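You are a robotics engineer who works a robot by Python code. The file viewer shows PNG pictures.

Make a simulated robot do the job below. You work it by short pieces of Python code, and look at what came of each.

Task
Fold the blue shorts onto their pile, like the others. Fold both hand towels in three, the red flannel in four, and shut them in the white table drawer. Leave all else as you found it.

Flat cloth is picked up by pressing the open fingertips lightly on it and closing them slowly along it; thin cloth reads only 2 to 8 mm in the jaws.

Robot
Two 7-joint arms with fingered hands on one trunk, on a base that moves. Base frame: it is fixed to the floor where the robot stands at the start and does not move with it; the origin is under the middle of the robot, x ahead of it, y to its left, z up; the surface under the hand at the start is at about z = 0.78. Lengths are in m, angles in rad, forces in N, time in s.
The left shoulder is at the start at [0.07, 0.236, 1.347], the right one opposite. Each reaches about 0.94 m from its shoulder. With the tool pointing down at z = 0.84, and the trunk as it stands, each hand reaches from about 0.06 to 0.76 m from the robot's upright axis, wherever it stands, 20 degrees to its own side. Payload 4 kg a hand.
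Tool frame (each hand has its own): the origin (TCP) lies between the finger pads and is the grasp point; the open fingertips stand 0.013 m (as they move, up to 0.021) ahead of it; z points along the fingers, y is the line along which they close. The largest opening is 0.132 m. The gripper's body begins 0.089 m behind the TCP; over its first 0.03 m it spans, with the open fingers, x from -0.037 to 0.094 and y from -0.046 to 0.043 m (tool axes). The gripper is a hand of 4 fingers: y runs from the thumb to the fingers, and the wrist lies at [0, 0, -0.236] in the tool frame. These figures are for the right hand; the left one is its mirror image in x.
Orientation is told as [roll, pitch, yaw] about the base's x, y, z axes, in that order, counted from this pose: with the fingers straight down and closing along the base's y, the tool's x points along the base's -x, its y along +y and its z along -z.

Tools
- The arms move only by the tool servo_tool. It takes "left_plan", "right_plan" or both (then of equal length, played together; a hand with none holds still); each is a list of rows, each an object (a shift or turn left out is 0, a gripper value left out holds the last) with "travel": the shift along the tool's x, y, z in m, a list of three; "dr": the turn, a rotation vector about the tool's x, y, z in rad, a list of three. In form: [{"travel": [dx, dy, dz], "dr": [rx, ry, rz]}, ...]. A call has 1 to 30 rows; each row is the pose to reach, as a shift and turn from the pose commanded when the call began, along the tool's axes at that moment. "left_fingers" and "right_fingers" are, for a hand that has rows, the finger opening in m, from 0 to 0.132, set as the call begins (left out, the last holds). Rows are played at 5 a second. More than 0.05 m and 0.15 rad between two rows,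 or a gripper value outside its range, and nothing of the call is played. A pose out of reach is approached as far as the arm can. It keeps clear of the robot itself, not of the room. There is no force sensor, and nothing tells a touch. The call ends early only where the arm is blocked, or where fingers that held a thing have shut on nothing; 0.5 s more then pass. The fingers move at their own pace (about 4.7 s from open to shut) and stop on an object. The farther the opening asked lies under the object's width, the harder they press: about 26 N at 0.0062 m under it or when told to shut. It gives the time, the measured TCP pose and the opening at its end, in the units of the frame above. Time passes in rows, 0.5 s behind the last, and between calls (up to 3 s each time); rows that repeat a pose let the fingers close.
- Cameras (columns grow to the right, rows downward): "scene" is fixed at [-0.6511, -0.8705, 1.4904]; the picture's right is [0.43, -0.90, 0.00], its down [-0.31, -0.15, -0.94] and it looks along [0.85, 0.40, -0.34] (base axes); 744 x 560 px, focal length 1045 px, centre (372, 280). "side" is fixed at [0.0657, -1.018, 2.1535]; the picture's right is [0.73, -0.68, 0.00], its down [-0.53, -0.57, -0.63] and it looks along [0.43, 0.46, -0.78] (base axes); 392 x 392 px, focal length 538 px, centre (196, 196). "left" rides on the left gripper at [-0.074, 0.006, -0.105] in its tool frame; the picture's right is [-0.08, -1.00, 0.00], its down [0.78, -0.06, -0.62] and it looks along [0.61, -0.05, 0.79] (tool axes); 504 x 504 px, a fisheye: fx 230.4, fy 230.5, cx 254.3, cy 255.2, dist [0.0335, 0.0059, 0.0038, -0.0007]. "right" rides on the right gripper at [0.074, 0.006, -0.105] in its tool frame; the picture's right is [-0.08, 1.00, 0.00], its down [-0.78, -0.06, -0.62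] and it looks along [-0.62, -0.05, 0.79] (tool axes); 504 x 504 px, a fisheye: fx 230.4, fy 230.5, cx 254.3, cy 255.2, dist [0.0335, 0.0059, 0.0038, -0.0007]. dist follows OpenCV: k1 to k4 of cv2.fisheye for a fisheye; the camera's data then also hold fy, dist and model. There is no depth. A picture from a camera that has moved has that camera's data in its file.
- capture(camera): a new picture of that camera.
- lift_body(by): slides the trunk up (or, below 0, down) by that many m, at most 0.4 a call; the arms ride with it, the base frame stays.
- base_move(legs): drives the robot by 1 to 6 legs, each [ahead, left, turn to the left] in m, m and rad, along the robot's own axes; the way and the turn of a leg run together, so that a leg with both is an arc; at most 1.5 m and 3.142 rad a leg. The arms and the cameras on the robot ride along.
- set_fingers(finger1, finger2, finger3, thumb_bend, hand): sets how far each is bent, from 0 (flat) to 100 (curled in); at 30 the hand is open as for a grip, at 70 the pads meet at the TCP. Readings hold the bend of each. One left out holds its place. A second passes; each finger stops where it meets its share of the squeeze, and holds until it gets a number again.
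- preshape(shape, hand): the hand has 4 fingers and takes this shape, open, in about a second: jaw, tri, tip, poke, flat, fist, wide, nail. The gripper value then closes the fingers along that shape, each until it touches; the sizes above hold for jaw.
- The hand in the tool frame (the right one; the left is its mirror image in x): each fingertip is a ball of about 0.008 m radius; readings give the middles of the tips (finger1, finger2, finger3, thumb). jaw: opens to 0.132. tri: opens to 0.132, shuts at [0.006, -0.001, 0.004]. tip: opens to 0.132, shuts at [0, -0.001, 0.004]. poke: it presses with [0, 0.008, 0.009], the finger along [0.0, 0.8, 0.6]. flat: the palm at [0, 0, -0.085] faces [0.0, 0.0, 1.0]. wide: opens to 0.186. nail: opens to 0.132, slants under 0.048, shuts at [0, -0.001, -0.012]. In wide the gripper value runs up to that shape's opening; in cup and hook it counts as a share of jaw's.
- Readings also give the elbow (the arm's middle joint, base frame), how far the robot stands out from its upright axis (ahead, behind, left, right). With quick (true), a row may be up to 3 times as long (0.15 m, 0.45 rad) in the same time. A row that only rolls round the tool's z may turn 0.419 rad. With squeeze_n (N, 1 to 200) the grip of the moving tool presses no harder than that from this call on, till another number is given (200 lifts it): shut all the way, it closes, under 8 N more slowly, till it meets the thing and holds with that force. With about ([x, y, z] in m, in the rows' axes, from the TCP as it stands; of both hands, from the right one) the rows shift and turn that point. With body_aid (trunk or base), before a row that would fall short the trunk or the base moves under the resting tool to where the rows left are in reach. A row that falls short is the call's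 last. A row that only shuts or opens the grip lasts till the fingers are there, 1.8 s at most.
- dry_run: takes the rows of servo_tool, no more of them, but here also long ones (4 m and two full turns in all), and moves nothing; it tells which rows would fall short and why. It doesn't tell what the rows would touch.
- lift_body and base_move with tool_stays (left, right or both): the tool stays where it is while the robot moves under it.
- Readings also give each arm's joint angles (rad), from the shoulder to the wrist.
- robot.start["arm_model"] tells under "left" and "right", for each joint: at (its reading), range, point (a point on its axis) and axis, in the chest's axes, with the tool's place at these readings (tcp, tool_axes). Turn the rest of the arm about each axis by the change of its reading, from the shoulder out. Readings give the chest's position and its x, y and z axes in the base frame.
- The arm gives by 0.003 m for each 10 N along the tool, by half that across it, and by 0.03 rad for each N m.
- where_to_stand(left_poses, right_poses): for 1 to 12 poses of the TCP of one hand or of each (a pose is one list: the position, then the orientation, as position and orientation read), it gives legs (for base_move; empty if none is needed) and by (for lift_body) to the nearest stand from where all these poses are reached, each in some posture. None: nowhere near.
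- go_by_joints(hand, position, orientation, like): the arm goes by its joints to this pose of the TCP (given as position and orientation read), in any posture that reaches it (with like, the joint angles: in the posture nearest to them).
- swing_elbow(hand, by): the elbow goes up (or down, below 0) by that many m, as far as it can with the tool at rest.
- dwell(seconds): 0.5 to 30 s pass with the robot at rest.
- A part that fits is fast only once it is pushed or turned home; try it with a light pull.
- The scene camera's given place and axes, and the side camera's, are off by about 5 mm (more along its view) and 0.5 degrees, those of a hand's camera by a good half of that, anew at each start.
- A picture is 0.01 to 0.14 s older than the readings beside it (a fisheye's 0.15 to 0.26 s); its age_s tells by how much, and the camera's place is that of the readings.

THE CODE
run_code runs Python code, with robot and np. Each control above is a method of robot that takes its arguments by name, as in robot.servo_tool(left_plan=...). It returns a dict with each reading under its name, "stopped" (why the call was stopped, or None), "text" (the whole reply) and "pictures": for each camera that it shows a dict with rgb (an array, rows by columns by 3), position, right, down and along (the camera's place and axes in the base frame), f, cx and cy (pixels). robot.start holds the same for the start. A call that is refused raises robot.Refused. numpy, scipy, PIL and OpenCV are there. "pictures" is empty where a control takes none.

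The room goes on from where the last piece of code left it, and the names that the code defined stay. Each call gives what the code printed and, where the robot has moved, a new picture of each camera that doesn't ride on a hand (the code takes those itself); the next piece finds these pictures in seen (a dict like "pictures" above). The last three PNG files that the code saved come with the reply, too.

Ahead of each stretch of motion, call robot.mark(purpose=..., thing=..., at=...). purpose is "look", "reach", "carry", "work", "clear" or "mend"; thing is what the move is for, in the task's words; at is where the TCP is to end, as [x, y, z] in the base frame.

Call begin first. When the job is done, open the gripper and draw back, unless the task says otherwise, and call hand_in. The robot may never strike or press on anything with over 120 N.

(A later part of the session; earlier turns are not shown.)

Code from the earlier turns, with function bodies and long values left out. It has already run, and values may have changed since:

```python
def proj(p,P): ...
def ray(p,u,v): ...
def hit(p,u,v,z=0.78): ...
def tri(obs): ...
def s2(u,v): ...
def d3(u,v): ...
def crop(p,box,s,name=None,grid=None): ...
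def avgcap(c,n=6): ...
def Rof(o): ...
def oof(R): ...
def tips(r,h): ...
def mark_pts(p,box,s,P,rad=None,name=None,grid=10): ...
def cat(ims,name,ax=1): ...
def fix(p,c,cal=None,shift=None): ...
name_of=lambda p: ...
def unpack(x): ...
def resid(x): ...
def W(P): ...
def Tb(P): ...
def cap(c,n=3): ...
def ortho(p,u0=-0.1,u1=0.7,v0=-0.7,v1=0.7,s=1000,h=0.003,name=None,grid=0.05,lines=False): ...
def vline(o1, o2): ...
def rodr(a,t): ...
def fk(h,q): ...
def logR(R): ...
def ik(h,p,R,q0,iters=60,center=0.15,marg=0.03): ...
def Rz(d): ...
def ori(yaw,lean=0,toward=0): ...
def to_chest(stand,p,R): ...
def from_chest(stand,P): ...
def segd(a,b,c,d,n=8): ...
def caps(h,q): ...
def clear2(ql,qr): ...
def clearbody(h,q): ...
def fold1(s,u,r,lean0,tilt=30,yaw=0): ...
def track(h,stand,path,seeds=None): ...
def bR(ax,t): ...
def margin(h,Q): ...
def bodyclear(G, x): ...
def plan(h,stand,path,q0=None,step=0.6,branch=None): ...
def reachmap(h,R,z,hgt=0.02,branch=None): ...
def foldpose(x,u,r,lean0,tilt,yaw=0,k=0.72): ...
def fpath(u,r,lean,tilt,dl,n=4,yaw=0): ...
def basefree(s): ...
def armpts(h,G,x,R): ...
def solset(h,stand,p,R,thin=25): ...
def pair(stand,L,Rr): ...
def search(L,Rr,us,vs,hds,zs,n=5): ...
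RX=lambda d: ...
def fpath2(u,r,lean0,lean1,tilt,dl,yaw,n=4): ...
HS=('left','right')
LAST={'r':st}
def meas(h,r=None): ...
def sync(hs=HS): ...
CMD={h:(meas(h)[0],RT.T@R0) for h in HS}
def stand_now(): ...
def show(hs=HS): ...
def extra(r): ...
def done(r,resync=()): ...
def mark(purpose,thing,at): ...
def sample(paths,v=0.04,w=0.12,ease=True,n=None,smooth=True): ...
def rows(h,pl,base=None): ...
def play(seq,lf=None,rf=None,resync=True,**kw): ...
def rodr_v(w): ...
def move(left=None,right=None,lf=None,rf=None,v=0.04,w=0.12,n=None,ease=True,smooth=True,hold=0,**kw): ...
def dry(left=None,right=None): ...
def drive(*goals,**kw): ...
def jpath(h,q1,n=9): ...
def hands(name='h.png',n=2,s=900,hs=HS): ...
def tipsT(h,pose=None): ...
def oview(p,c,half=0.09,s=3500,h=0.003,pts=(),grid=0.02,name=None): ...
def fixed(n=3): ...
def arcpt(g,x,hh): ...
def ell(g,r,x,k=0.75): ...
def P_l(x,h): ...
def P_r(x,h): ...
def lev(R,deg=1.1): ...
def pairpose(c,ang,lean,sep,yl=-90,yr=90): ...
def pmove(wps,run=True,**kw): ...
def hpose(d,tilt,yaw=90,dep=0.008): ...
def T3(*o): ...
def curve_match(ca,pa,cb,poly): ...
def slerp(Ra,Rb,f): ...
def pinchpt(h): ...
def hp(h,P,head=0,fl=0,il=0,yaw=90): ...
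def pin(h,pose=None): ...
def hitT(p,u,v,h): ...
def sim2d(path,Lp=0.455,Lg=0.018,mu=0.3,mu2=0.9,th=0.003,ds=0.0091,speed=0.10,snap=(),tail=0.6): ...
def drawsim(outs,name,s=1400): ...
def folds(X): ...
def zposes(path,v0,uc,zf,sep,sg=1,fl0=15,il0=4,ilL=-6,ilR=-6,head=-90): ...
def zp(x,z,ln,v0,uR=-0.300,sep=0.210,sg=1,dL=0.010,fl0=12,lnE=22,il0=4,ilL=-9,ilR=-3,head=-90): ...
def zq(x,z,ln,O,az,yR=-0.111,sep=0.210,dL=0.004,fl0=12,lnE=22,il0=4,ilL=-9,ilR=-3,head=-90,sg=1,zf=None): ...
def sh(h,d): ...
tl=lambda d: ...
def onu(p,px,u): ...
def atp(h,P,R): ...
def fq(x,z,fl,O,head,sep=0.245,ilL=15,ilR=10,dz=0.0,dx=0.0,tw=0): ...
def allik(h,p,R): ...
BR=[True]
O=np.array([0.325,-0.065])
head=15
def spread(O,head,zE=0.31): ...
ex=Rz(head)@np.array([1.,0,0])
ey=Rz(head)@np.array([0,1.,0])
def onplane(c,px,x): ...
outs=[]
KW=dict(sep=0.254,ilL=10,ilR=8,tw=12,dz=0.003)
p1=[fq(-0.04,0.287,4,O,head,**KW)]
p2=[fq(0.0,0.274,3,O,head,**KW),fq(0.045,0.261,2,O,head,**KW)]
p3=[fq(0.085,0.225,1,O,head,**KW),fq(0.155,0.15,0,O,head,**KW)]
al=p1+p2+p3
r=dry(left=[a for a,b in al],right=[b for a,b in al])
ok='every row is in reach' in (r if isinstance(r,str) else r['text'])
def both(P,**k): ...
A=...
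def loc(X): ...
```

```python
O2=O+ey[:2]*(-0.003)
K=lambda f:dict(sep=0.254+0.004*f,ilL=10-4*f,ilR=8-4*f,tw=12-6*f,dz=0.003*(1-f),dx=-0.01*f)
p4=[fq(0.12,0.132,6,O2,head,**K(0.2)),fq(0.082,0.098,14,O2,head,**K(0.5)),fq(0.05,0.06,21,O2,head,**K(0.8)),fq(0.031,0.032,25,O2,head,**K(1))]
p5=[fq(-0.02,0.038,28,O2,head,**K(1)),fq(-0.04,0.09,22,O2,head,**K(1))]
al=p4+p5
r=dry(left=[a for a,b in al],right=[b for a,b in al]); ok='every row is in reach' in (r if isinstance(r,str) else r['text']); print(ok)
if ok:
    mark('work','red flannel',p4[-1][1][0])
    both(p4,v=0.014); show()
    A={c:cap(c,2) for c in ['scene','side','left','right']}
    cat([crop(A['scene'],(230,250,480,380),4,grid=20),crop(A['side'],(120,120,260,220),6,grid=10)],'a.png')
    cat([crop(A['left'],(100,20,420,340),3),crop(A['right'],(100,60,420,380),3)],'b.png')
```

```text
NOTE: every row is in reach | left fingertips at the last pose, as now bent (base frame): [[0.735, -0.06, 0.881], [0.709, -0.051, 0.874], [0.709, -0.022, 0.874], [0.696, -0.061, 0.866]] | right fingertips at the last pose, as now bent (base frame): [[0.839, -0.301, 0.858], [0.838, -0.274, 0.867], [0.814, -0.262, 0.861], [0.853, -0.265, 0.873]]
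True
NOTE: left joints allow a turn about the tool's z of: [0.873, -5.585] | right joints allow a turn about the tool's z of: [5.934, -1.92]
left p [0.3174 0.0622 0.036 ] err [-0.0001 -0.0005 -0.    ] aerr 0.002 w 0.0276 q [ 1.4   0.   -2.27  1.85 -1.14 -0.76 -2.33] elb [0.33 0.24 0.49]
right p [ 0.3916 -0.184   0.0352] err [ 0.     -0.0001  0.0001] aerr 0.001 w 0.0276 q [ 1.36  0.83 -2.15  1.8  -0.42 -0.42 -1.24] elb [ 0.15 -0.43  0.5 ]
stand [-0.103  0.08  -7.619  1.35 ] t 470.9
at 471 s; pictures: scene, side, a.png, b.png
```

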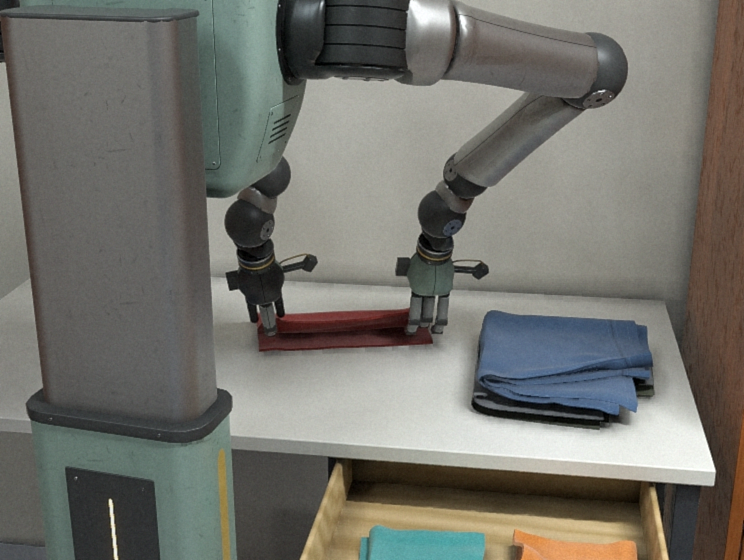

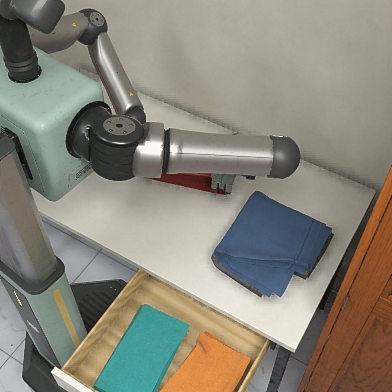

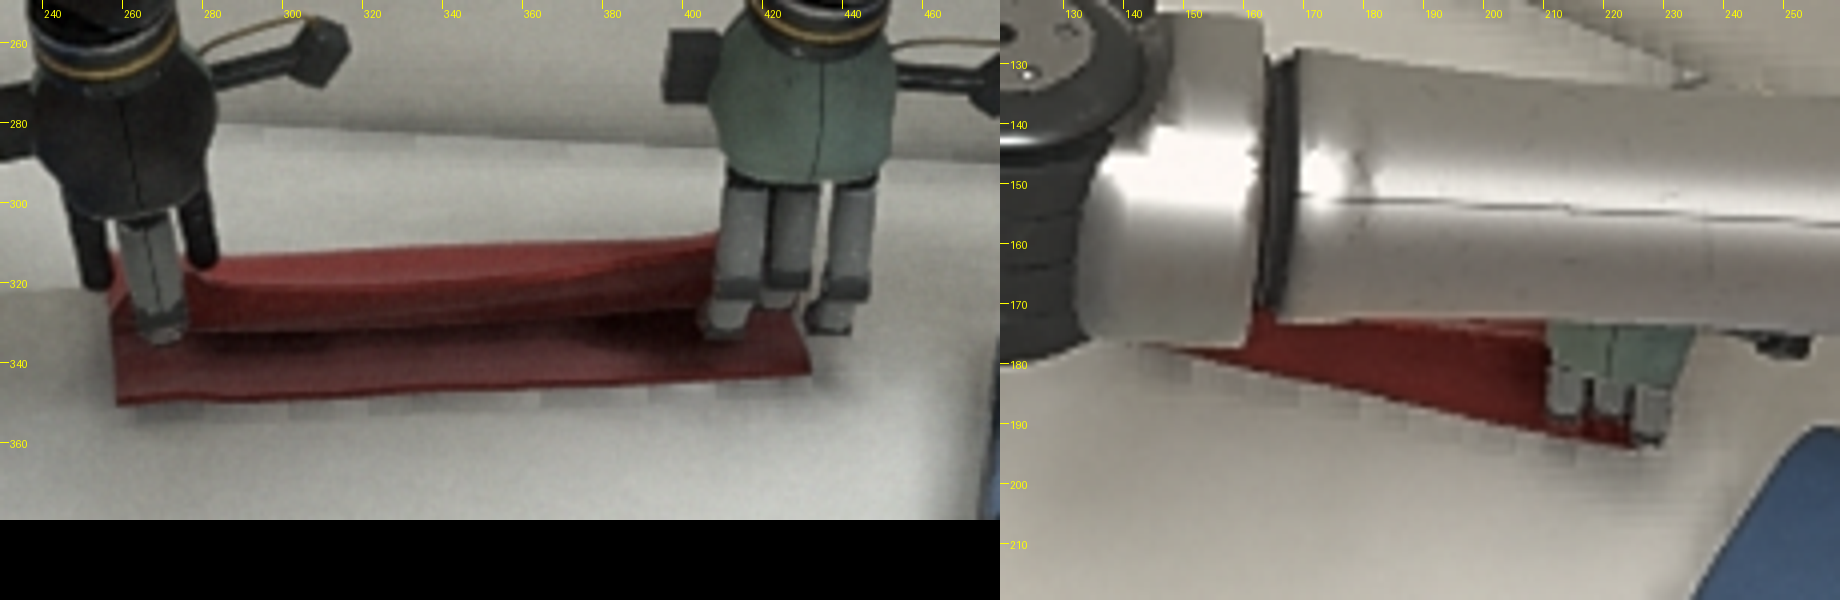

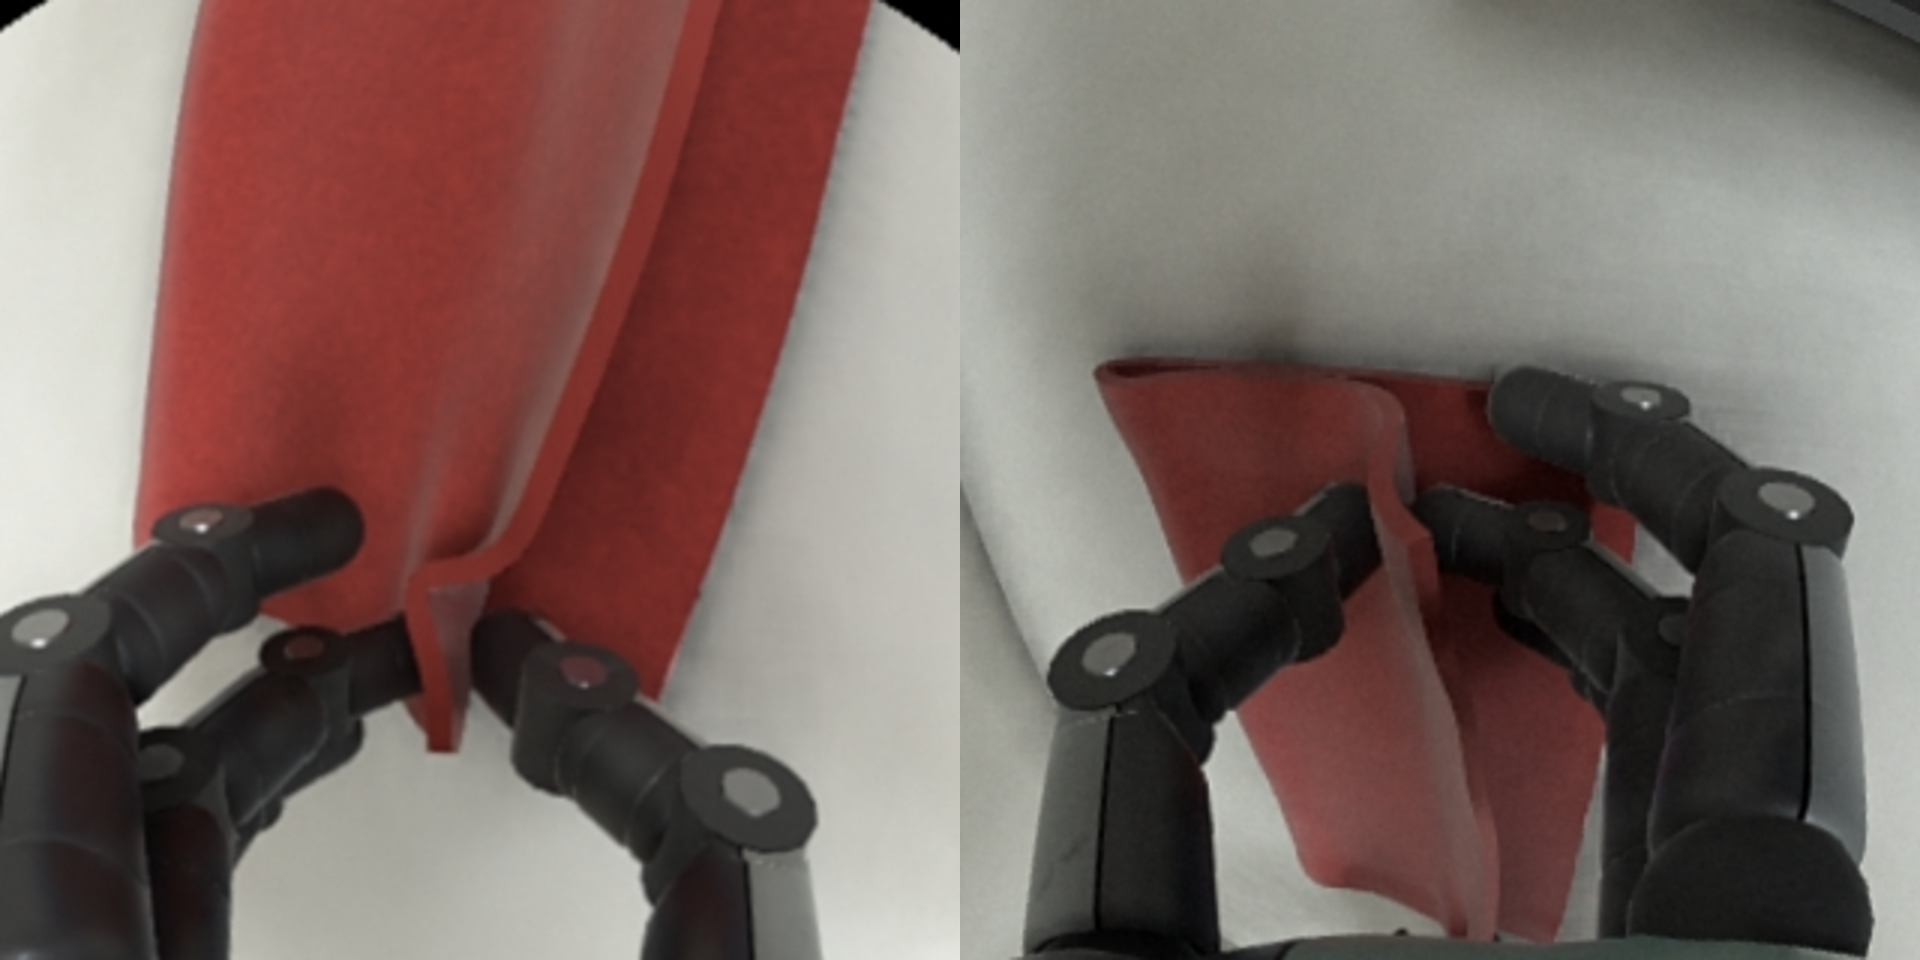

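```python
print('fold R',loc(hitT(A['right'],145.3,184,0.008)),'hem R',loc(hitT(A['right'],325,235,0.003)),loc(hitT(A['right'],312,320,0.003)))
print('fold L',loc(hitT(A['left'],145,195,0.008)),loc(hitT(A['left'],155,100,0.008)),'hem L',loc(hitT(A['left'],319,252,0.003)),loc(hitT(A['left'],360,130,0.003)))
print('fold far',loc(hitT(A['right'],217,355,0.008)))
```

```text
fold R [ 0.146 -0.145  0.008] hem R [-0.006 -0.12   0.003] [-0.008 -0.019  0.003]
fold L [0.138 0.135 0.008] [0.132 0.056 0.008] hem L [-0.012  0.133  0.003] [-0.012  0.054  0.003]
fold far [0.149 0.199 0.008]
at 471 s; pictures: none, as the robot has not moved
```

```python
K2=dict(sep=0.258,ilL=6,ilR=4,tw=6,dz=0,dx=-0.004)
both([fq(0.022,0.030,26,O2,head,**K2)],n=3)
mark('clear','red flannel',fq(-0.04,0.09,22,O2,head,**K2)[1][0])
both([fq(0.022,0.035,26,O2,head,**K2)],n=4,lf=0.03,rf=0.03)
both([fq(-0.005,0.039,28,O2,head,**K2),fq(-0.03,0.045,28,O2,head,**K2),fq(-0.035,0.10,20,O2,head,**K2)],v=0.014); show()
A={c:cap(c,2) for c in ['scene','side','left','right']}
cat([crop(A['scene'],(230,250,480,380),4,grid=20),crop(A['side'],(120,120,260,220),6,grid=10)],'a.png')
cat([crop(A['left'],(60,0,420,340),2),crop(A['right'],(60,60,420,400),2)],'b.png')
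```

```text
NOTE: left joints allow a turn about the tool's z of: [0.873, -5.585] | right joints allow a turn about the tool's z of: [5.934, -1.92]
NOTE: left joints allow a turn about the tool's z of: [0.873, -5.411] | right joints allow a turn about the tool's z of: [5.934, -1.92]
NOTE: left joints allow a turn about the tool's z of: [1.047, -5.061] | right joints allow a turn about the tool's z of: [4.189, -1.92]
left p [0.2571 0.048  0.104 ] err [-0.0001  0.0001 -0.    ] aerr 0.002 w 0.0312 q [ 1.56 -0.09 -2.2   2.08 -1.27 -0.59 -2.03] elb [0.33 0.2  0.55]
right p [ 0.3255 -0.2002  0.1029] err [ 0.0001  0.0004 -0.    ] aerr 0.002 w 0.031 q [ 1.46  1.02 -2.07  2.09 -0.7  -0.45 -1.13] elb [ 0.1  -0.47  0.53]
stand [-0.103  0.08  -7.619  1.352] t 477.0
at 477 s; pictures: scene, side, a.png, b.png
```

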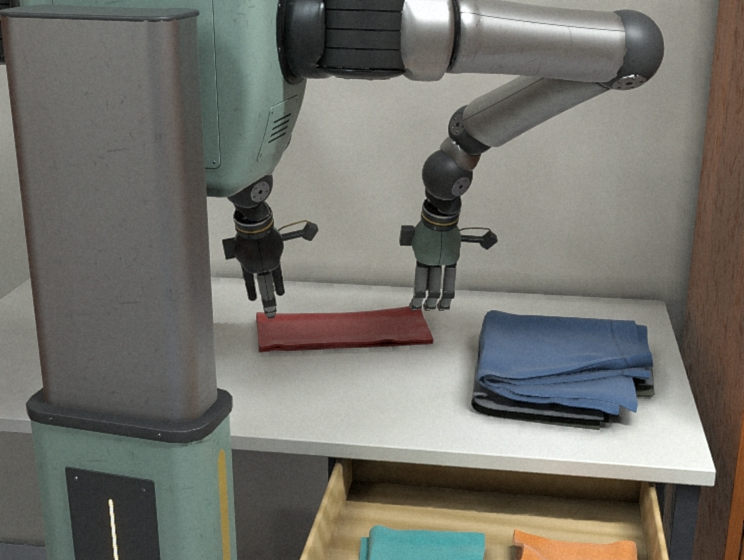

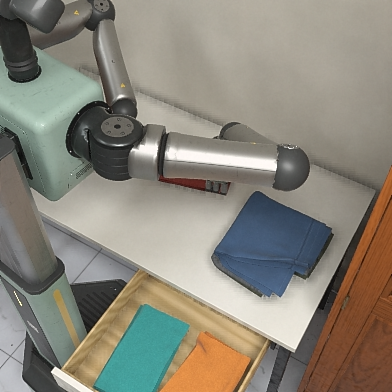

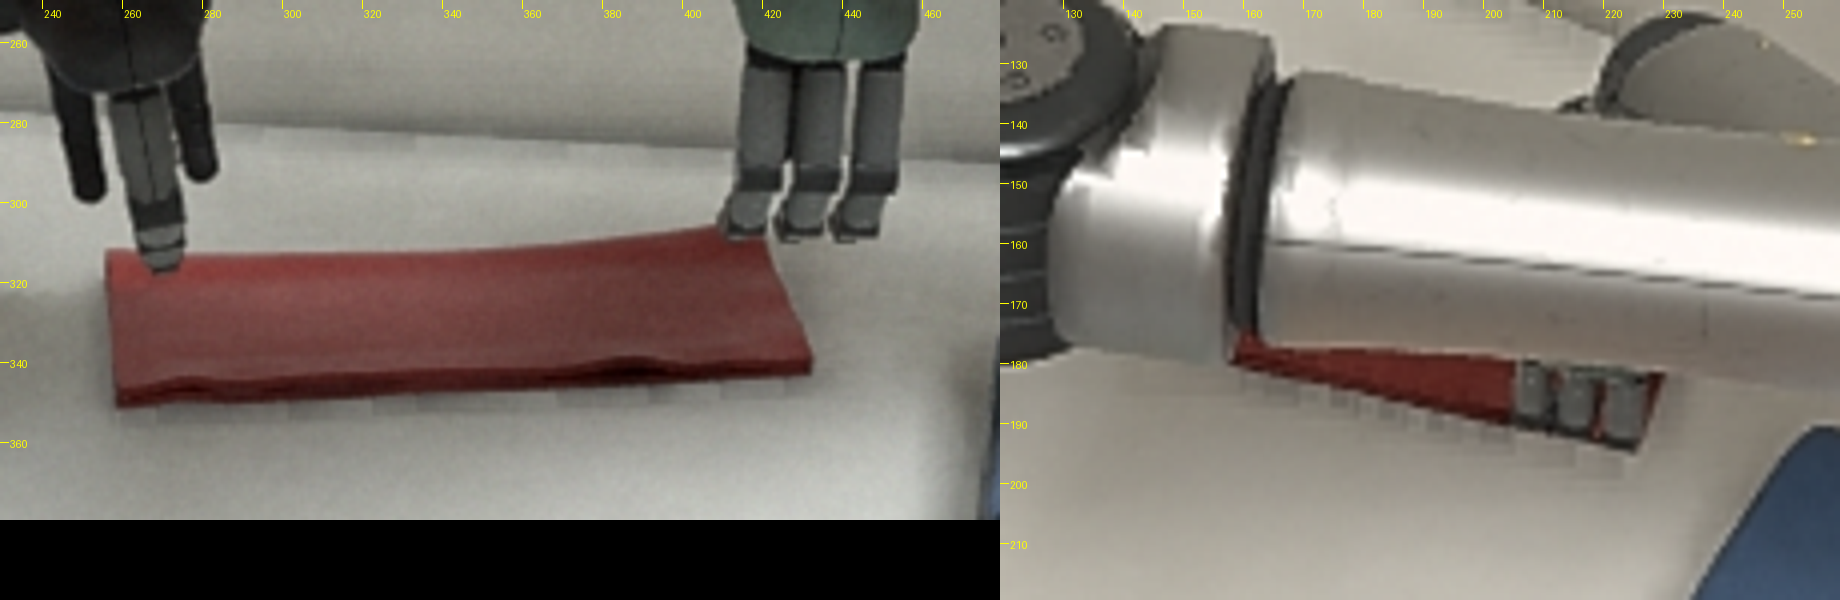

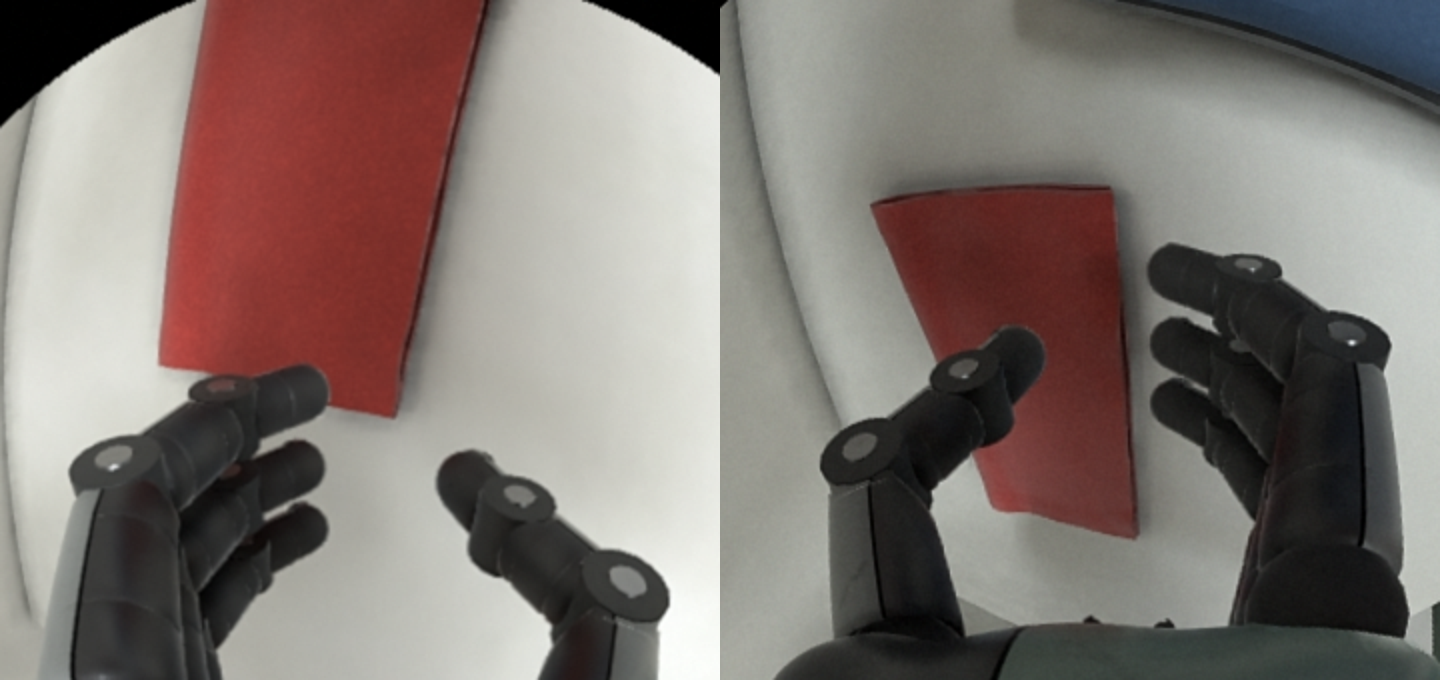

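```python
BR[0]=False
Cc=np.r_[O+ex[:2]*0.074+ey[:2]*(-0.002),0]; print(Cc)
RG=lev(ori(head),0.7)
wr=[((0.355,-0.14,0.10),ori(62,10,15)),(Cc+[0,0,0.05],RG)]
wl=[((0.25,0.18,0.17),ori(-45,15,0)),((0.23,0.33,0.22),ori(-20,10,0))]
r=dry(left=wl,right=wr); ok='every row is in reach' in (r if isinstance(r,str) else r['text']); print(ok)
if ok:
    mark('reach','red flannel',Cc+[0,0,0.016])
    move(left=wl,right=wr,rf=0.085,v=0.03,w=0.13,hold=1); show()
    print(np.array(LAST['r']['right_fingertips']))
    A={c:cap(c,2) for c in ['scene','side','right']}
    cat([crop(A['right'],(0,0,504,504),2),ortho(A['right'],0.26,0.54,-0.24,0.16,2200,0.006,grid=0.02)],'a.png')
```

```text
[ 0.397  -0.0478  0.    ]
NOTE: left hand would fall short: row 2 (row 2: joint 4, 5 at its end (1 is at the shoulder); short by 0.142 m and 0.384 rad; the last pose is in reach with the trunk moved by 0.1 m; with body_aid the robot looks for a place from which the rows are in reach) | left fingertips at the last pose, as now bent (base frame): [[0.628, 0.234, 1.0], [0.605, 0.237, 0.996], [0.582, 0.238, 0.992], [0.602, 0.188, 0.995]] | right fingertips at the last pose, as now bent (base frame): [[0.838, -0.095, 0.825], [0.858, -0.083, 0.825], [0.878, -0.071, 0.825], [0.883, -0.124, 0.827]]
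False
at 477 s; pictures: scene, side
```

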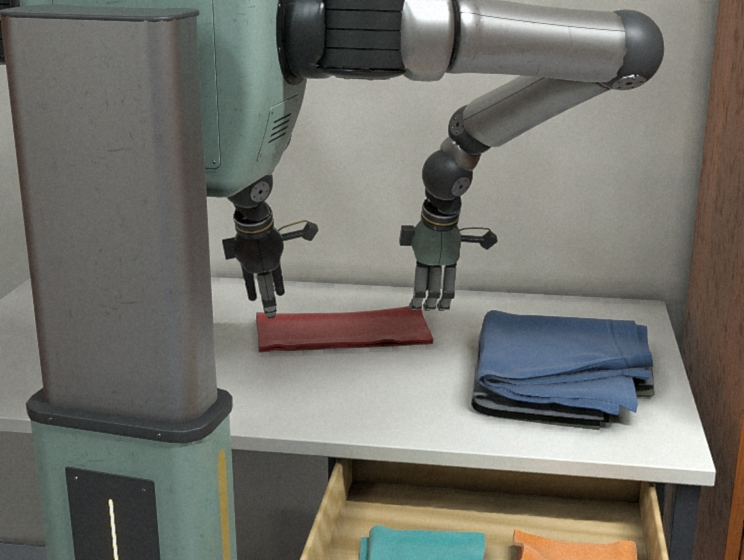

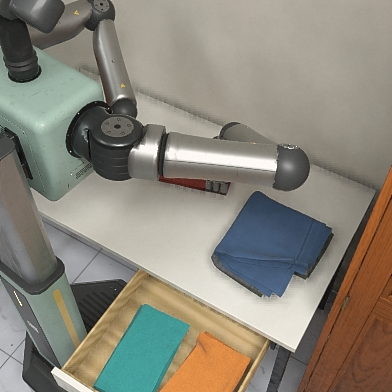

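```python
wl=[((0.31,0.16,0.16),ori(-35,15,0)),((0.38,0.30,0.21),ori(5,15,0))]
r=dry(left=wl,right=wr); ok='every row is in reach' in (r if isinstance(r,str) else r['text']); print(ok)
if ok:
    mark('reach','red flannel',Cc+[0,0,0.016])
    move(left=wl,right=wr,rf=0.085,v=0.03,w=0.13,hold=1); show()
    print(np.array(LAST['r']['right_fingertips']))
    A={c:cap(c,2) for c in ['scene','side','right']}
    cat([crop(A['right'],(0,0,504,504),2),ortho(A['right'],0.26,0.54,-0.24,0.16,2200,0.006,grid=0.02)],'a.png')
```

```text
NOTE: every row is in reach | left fingertips at the last pose, as now bent (base frame): [[0.769, 0.257, 0.99], [0.748, 0.249, 0.984], [0.728, 0.24, 0.979], [0.765, 0.203, 0.988]] | right fingertips at the last pose, as now bent (base frame): [[0.838, -0.095, 0.825], [0.858, -0.083, 0.825], [0.878, -0.071, 0.825], [0.883, -0.124, 0.827]]
True
NOTE: left joints allow a turn about the tool's z of: [1.222, -4.712] | right joints allow a turn about the tool's z of: [2.443, -4.014]
left p [0.3799 0.2993 0.2094] err [-0.     -0.0002 -0.0002] aerr 0.002 w 0.0312 q [ 1.88  1.01 -2.17  2.28 -1.15 -0.34 -1.73] elb [0.24 0.56 0.62]
right p [ 0.3973 -0.0481  0.05  ] err [ 0.0001 -0.0001 -0.    ] aerr 0.003 w 0.0821 q [ 1.27  0.29 -1.78  1.39 -1.23 -0.22  0.69] elb [ 0.25 -0.27  0.46]
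stand [-0.103  0.08  -7.619  1.35 ] t 481.2
[[ 0.0228  0.0506  0.0061]
 [-0.0002  0.0497  0.0054]
 [-0.0227  0.0501  0.0064]
 [ 0.0011 -0.0516  0.003 ]]
at 481 s; pictures: scene, side, a.png
```

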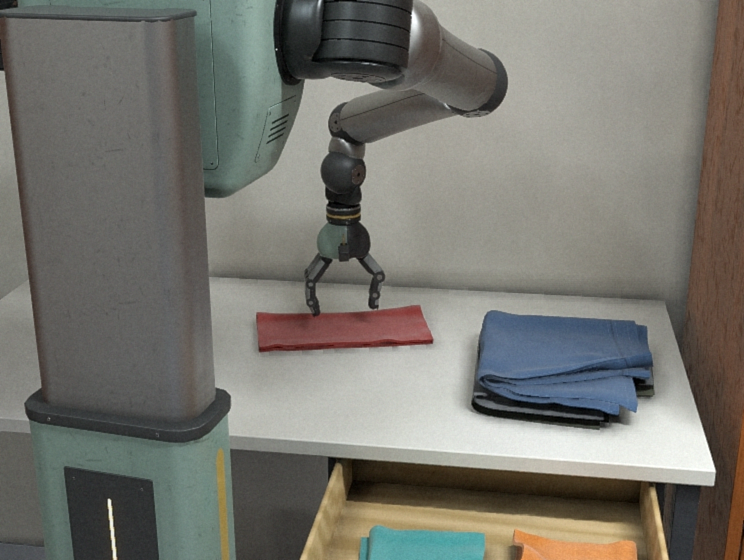

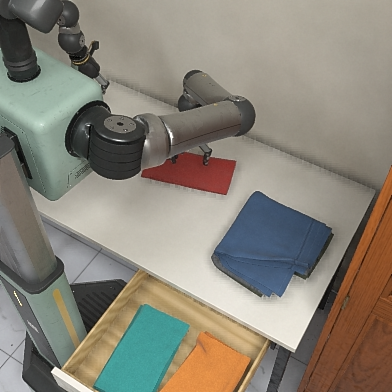

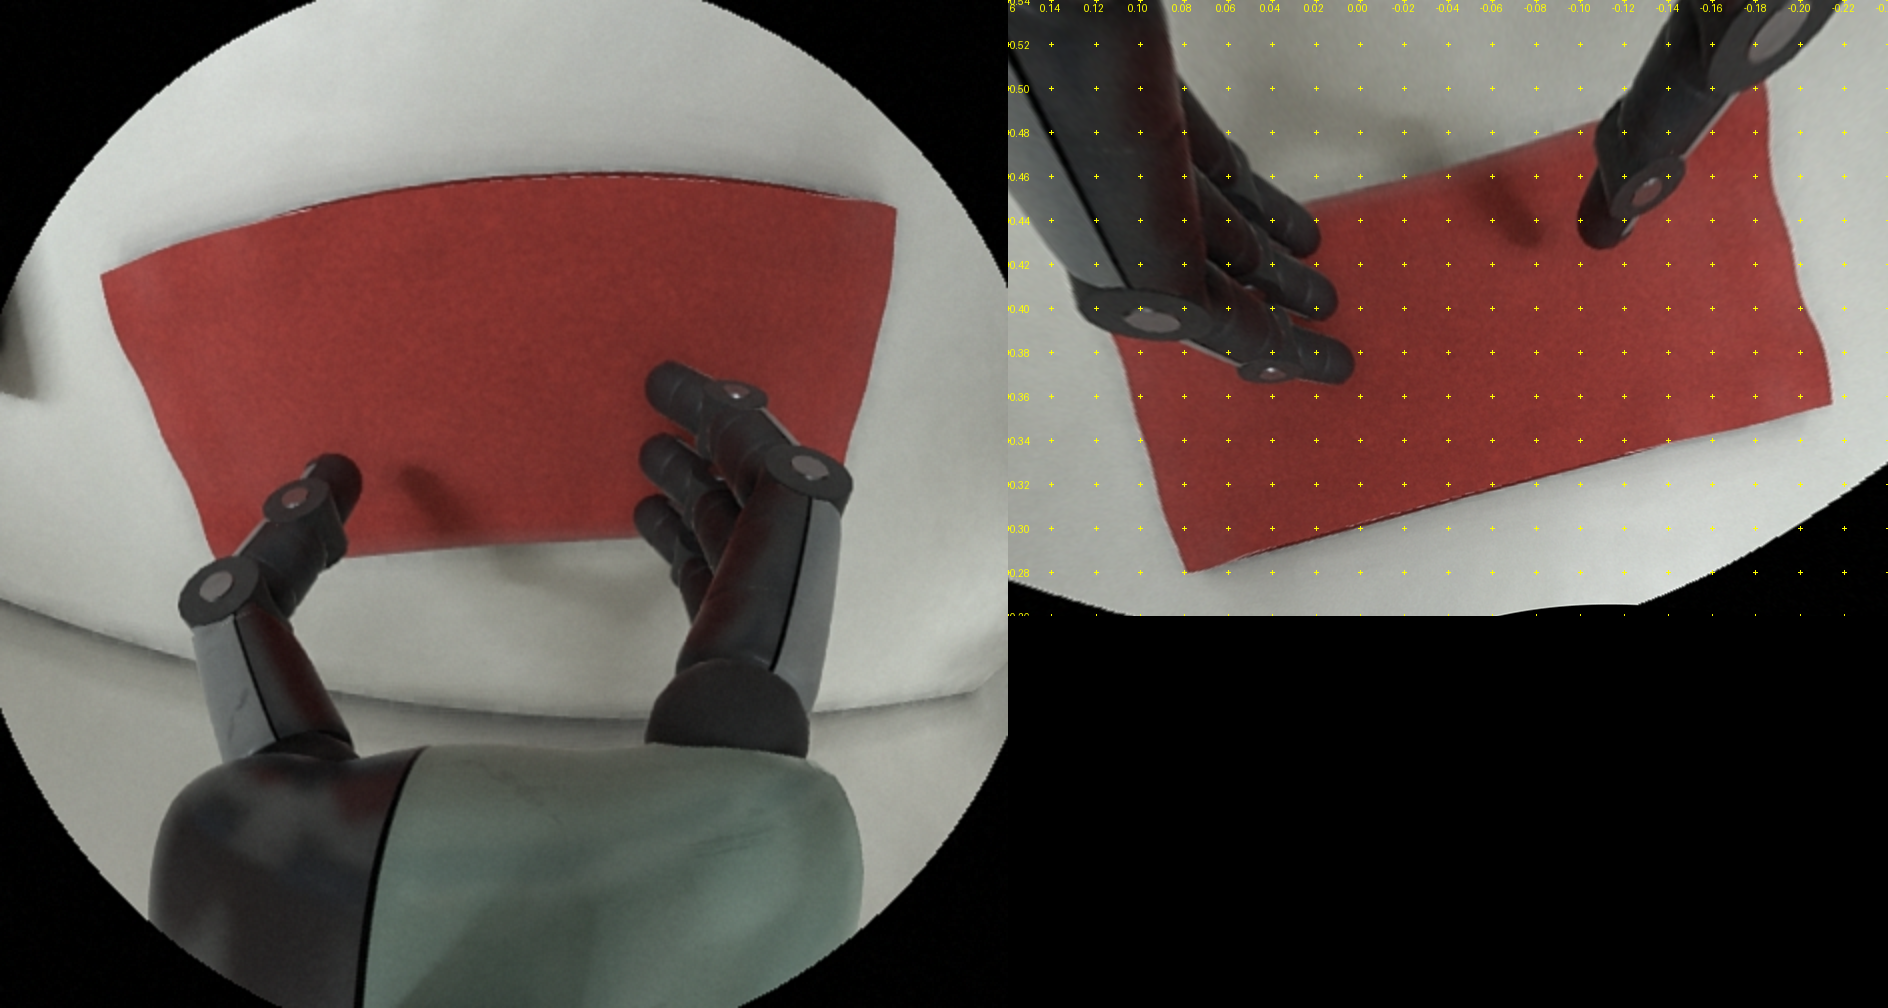

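```python
RG=lev(ori(head),1.0); pg=np.r_[Cc[:2]+ey[:2]*0.001,0.0148]
move(right=[(pg+[0,0,0.006],RG),(pg,RG)],v=0.008,resync=False)
print(LAST['err'])
move(right=[(pg,RG)],rf=0.014,n=1,hold=8,resync=False,squeeze_n=15)
show(['right']); t=np.array(LAST['r']['right_fingertips']); print(t,LAST['r']['right_bend'])
A={c:cap(c,2) for c in ['scene','side','right']}
cat([crop(A['right'],(60,20,444,340),3),crop(A['scene'],(250,260,450,370),4)],'a.png')
```

```text
NOTE: right joints allow a turn about the tool's z of: [2.618, -4.014]
{'right': array([0.    , 0.0007, 0.0031])}
NOTE: right joints allow a turn about the tool's z of: [2.618, -4.014]
right p [ 0.3972 -0.0446  0.0181] err [0.0004 0.0022 0.0033] aerr 0.001 w 0.0163 q [ 1.22  0.26 -1.8   1.31 -1.16 -0.24  0.63] elb [ 0.25 -0.26  0.45]
stand [-0.103  0.08  -7.619  1.35 ] t 486.5
[[ 0.0223  0.0107  0.0037]
 [ 0.0006  0.0137  0.0047]
 [-0.0231  0.0093  0.0042]
 [-0.0005 -0.0187  0.0029]] [68.0, 67.0, 69.0, 63.0]
at 487 s; pictures: scene, side, a.png
```

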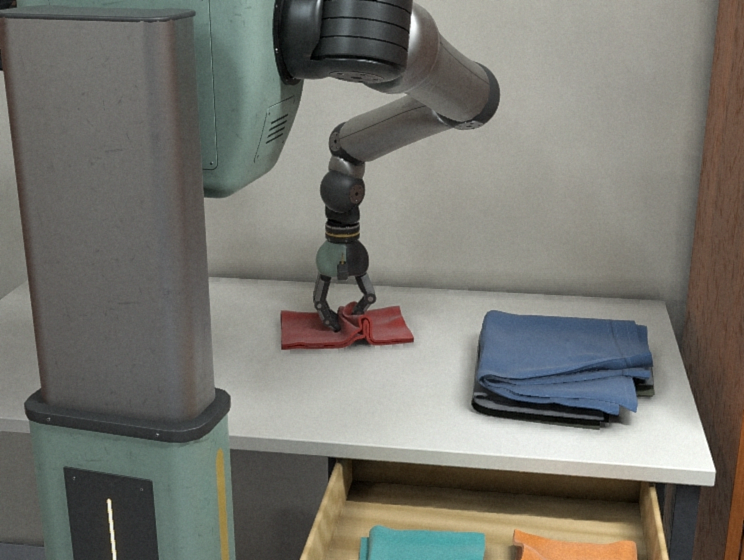

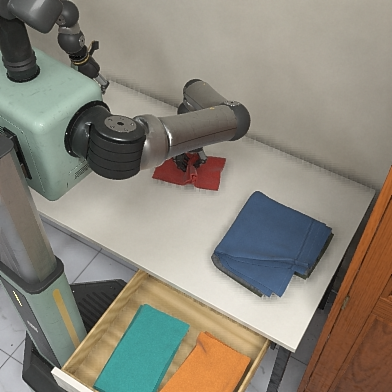

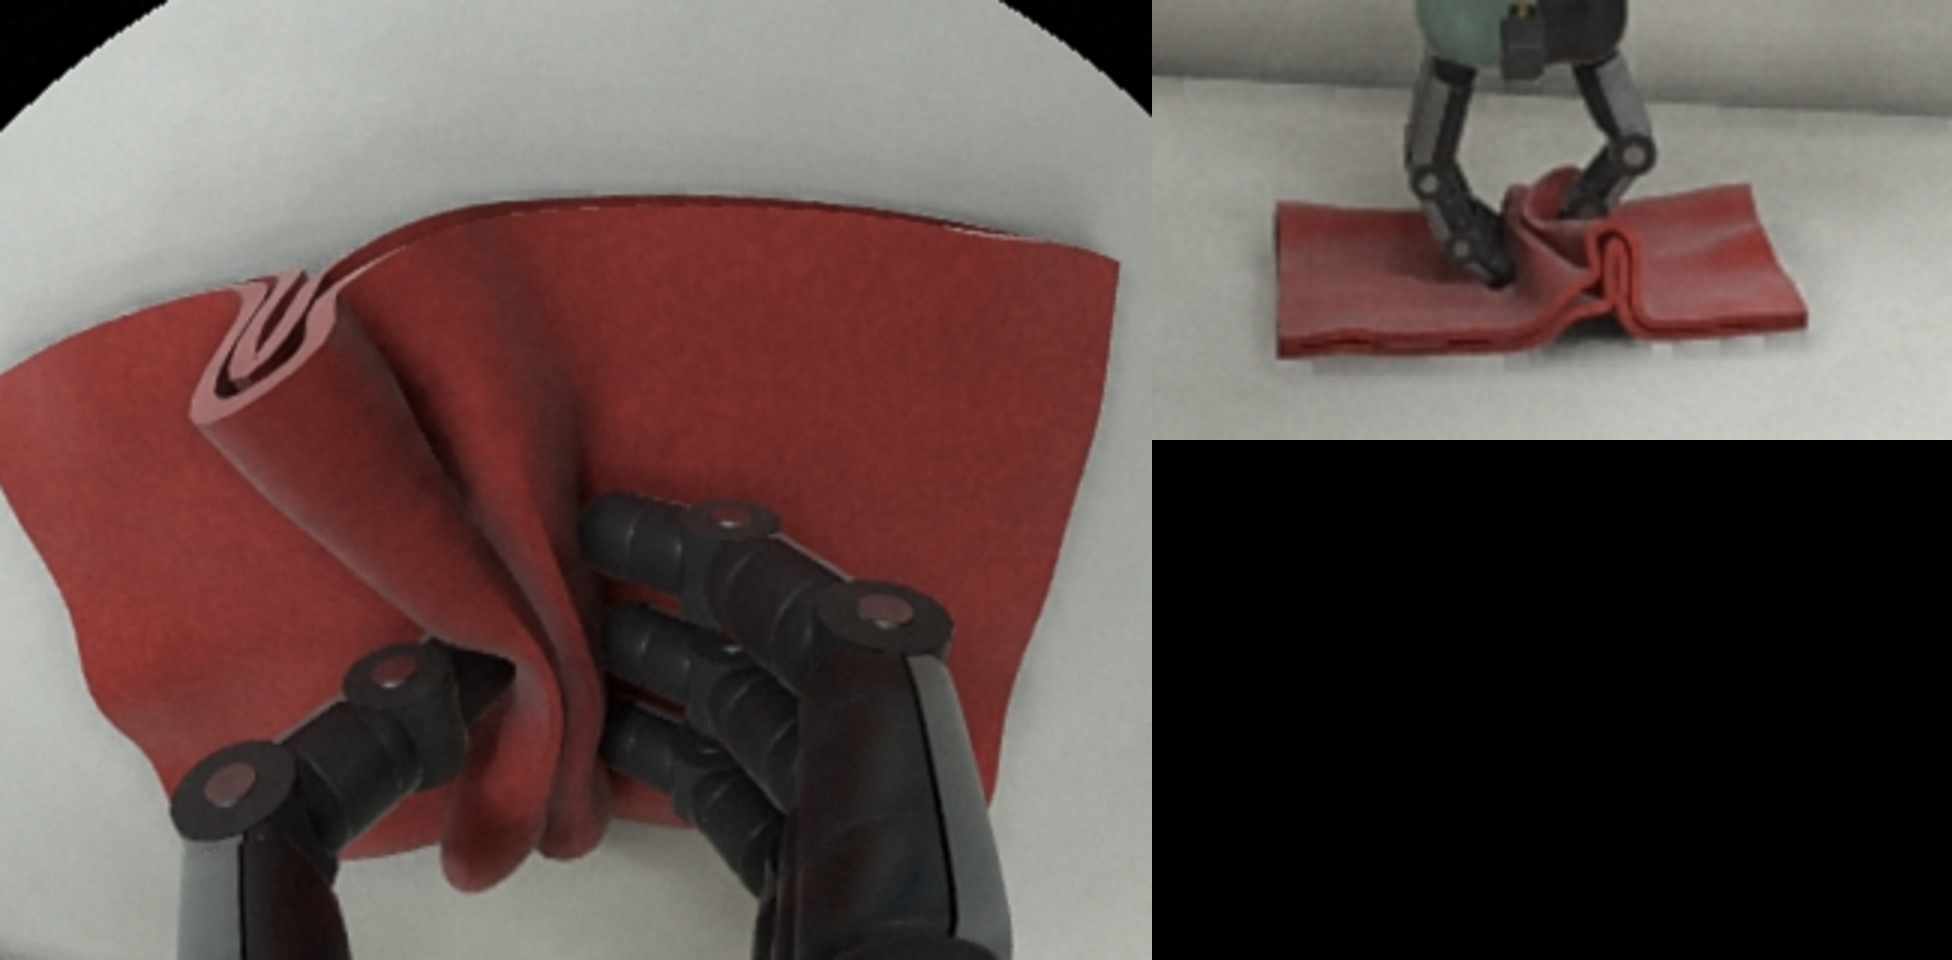

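```python
mark('mend','red flannel',pg)
move(right=[(pg+[0,0,0.001],RG)],rf=0.058,n=1,hold=4,resync=False)
show(['right']); t=np.array(LAST['r']['right_fingertips']); print(t,LAST['r']['right_bend'])
A={c:cap(c,2) for c in ['scene','side','right']}
cat([crop(A['right'],(60,20,444,340),3),crop(A['scene'],(250,260,430,370),4)],'a.png')
```

```text
NOTE: right joints allow a turn about the tool's z of: [2.618, -4.014]
right p [ 0.3967 -0.045   0.0181] err [0.     0.0018 0.0023] aerr 0.001 w 0.0461 q [ 1.22  0.26 -1.8   1.31 -1.16 -0.23  0.63] elb [ 0.25 -0.26  0.45]
stand [-0.103  0.08  -7.619  1.35 ] t 488.4
[[ 0.0235  0.0328  0.0047]
 [-0.0001  0.0329  0.0053]
 [-0.0233  0.0329  0.005 ]
 [-0.0003 -0.0257  0.0013]] [55.0, 55.0, 55.0, 58.0]
at 489 s; pictures: scene, side, a.png
```

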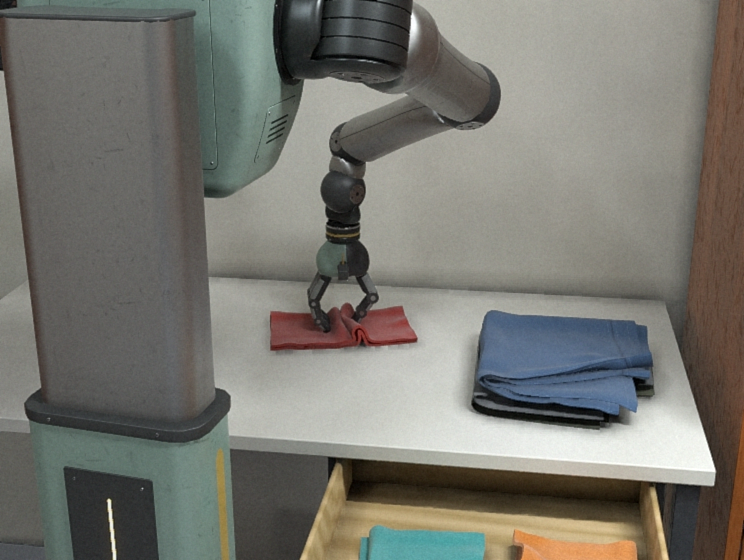

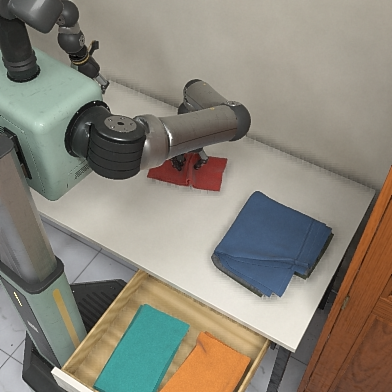

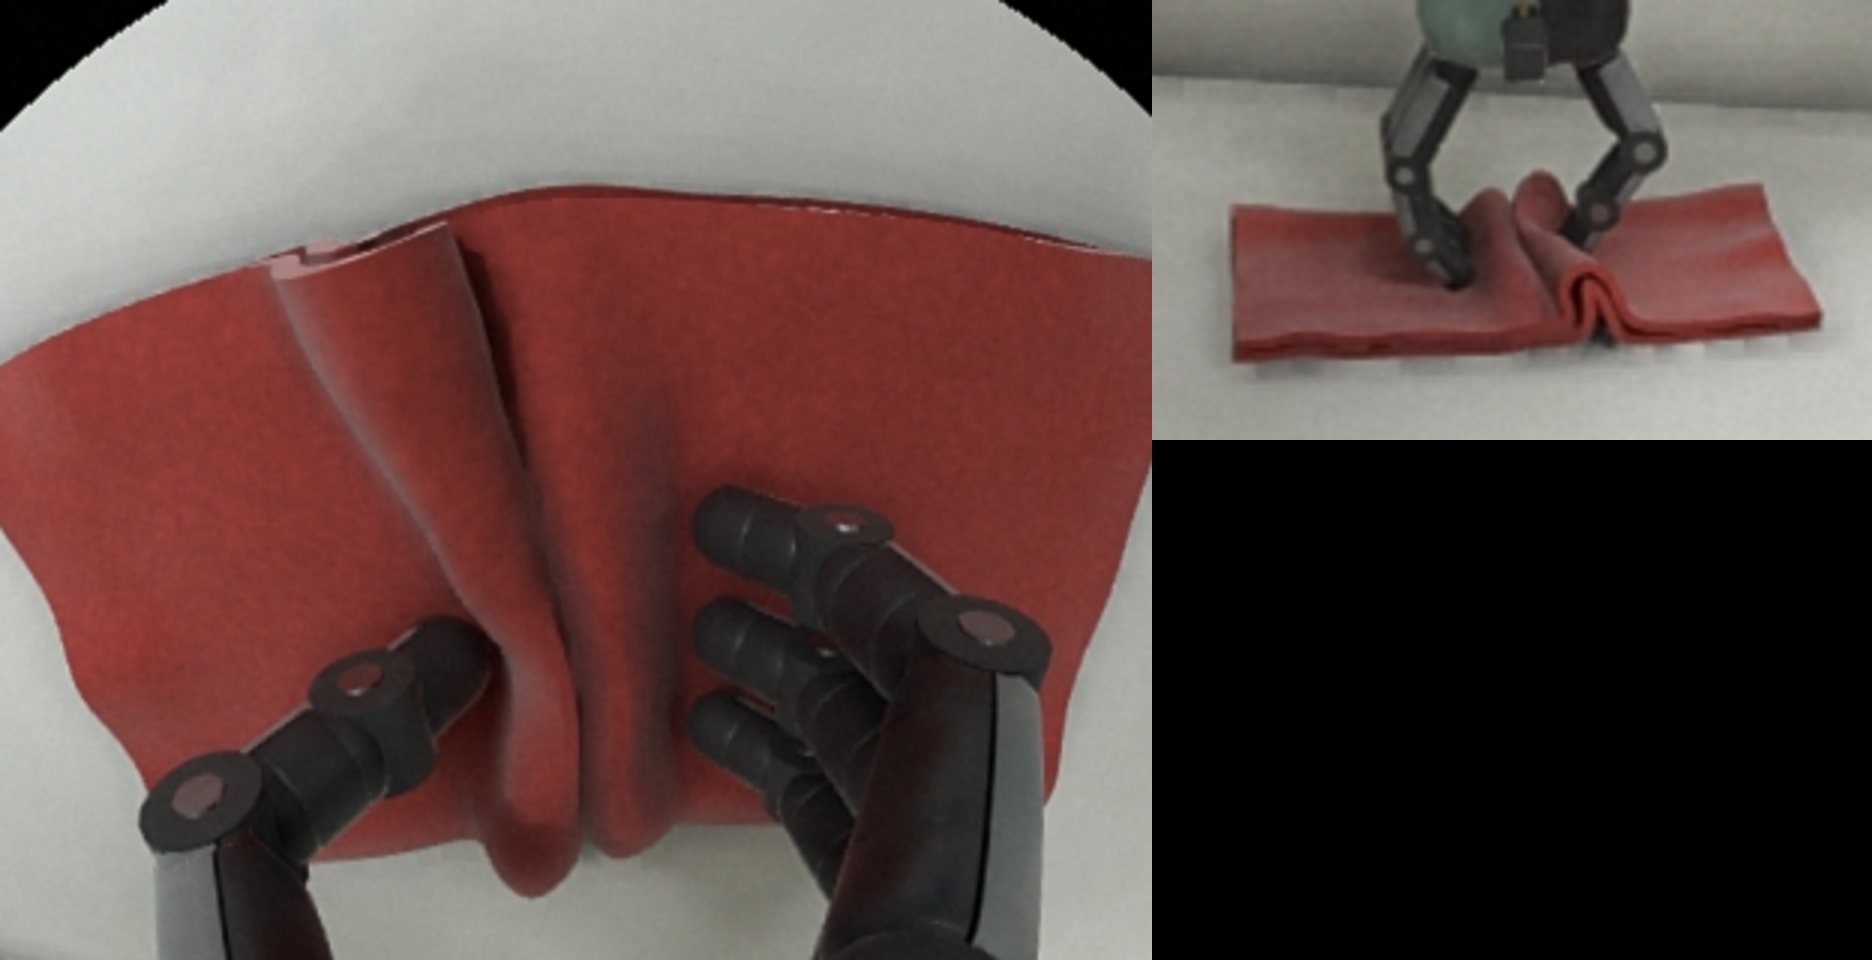

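```python
move(right=[(pg+[0,0,0.0018],RG)],rf=0.096,n=1,hold=6,resync=False)
show(['right']); t=np.array(LAST['r']['right_fingertips']); print(t,LAST['r']['right_bend'])
A={c:cap(c,2) for c in ['scene','side','right']}
cat([crop(A['right'],(0,20,504,340),2),crop(A['scene'],(240,260,450,370),4)],'a.png')
```

```text
NOTE: right joints allow a turn about the tool's z of: [2.618, -4.014]
right p [ 0.3967 -0.0446  0.0188] err [-0.0001  0.0022  0.0022] aerr 0.001 w 0.0818 q [ 1.22  0.26 -1.8   1.31 -1.16 -0.24  0.64] elb [ 0.25 -0.26  0.45]
stand [-0.103  0.08  -7.619  1.35 ] t 491.3
[[ 0.0233  0.0497  0.0053]
 [ 0.0001  0.0512  0.0052]
 [-0.0221  0.0501  0.0054]
 [ 0.0003 -0.0456  0.0046]] [45.0, 44.0, 45.0, 47.0]
at 491 s; pictures: scene, side, a.png
```

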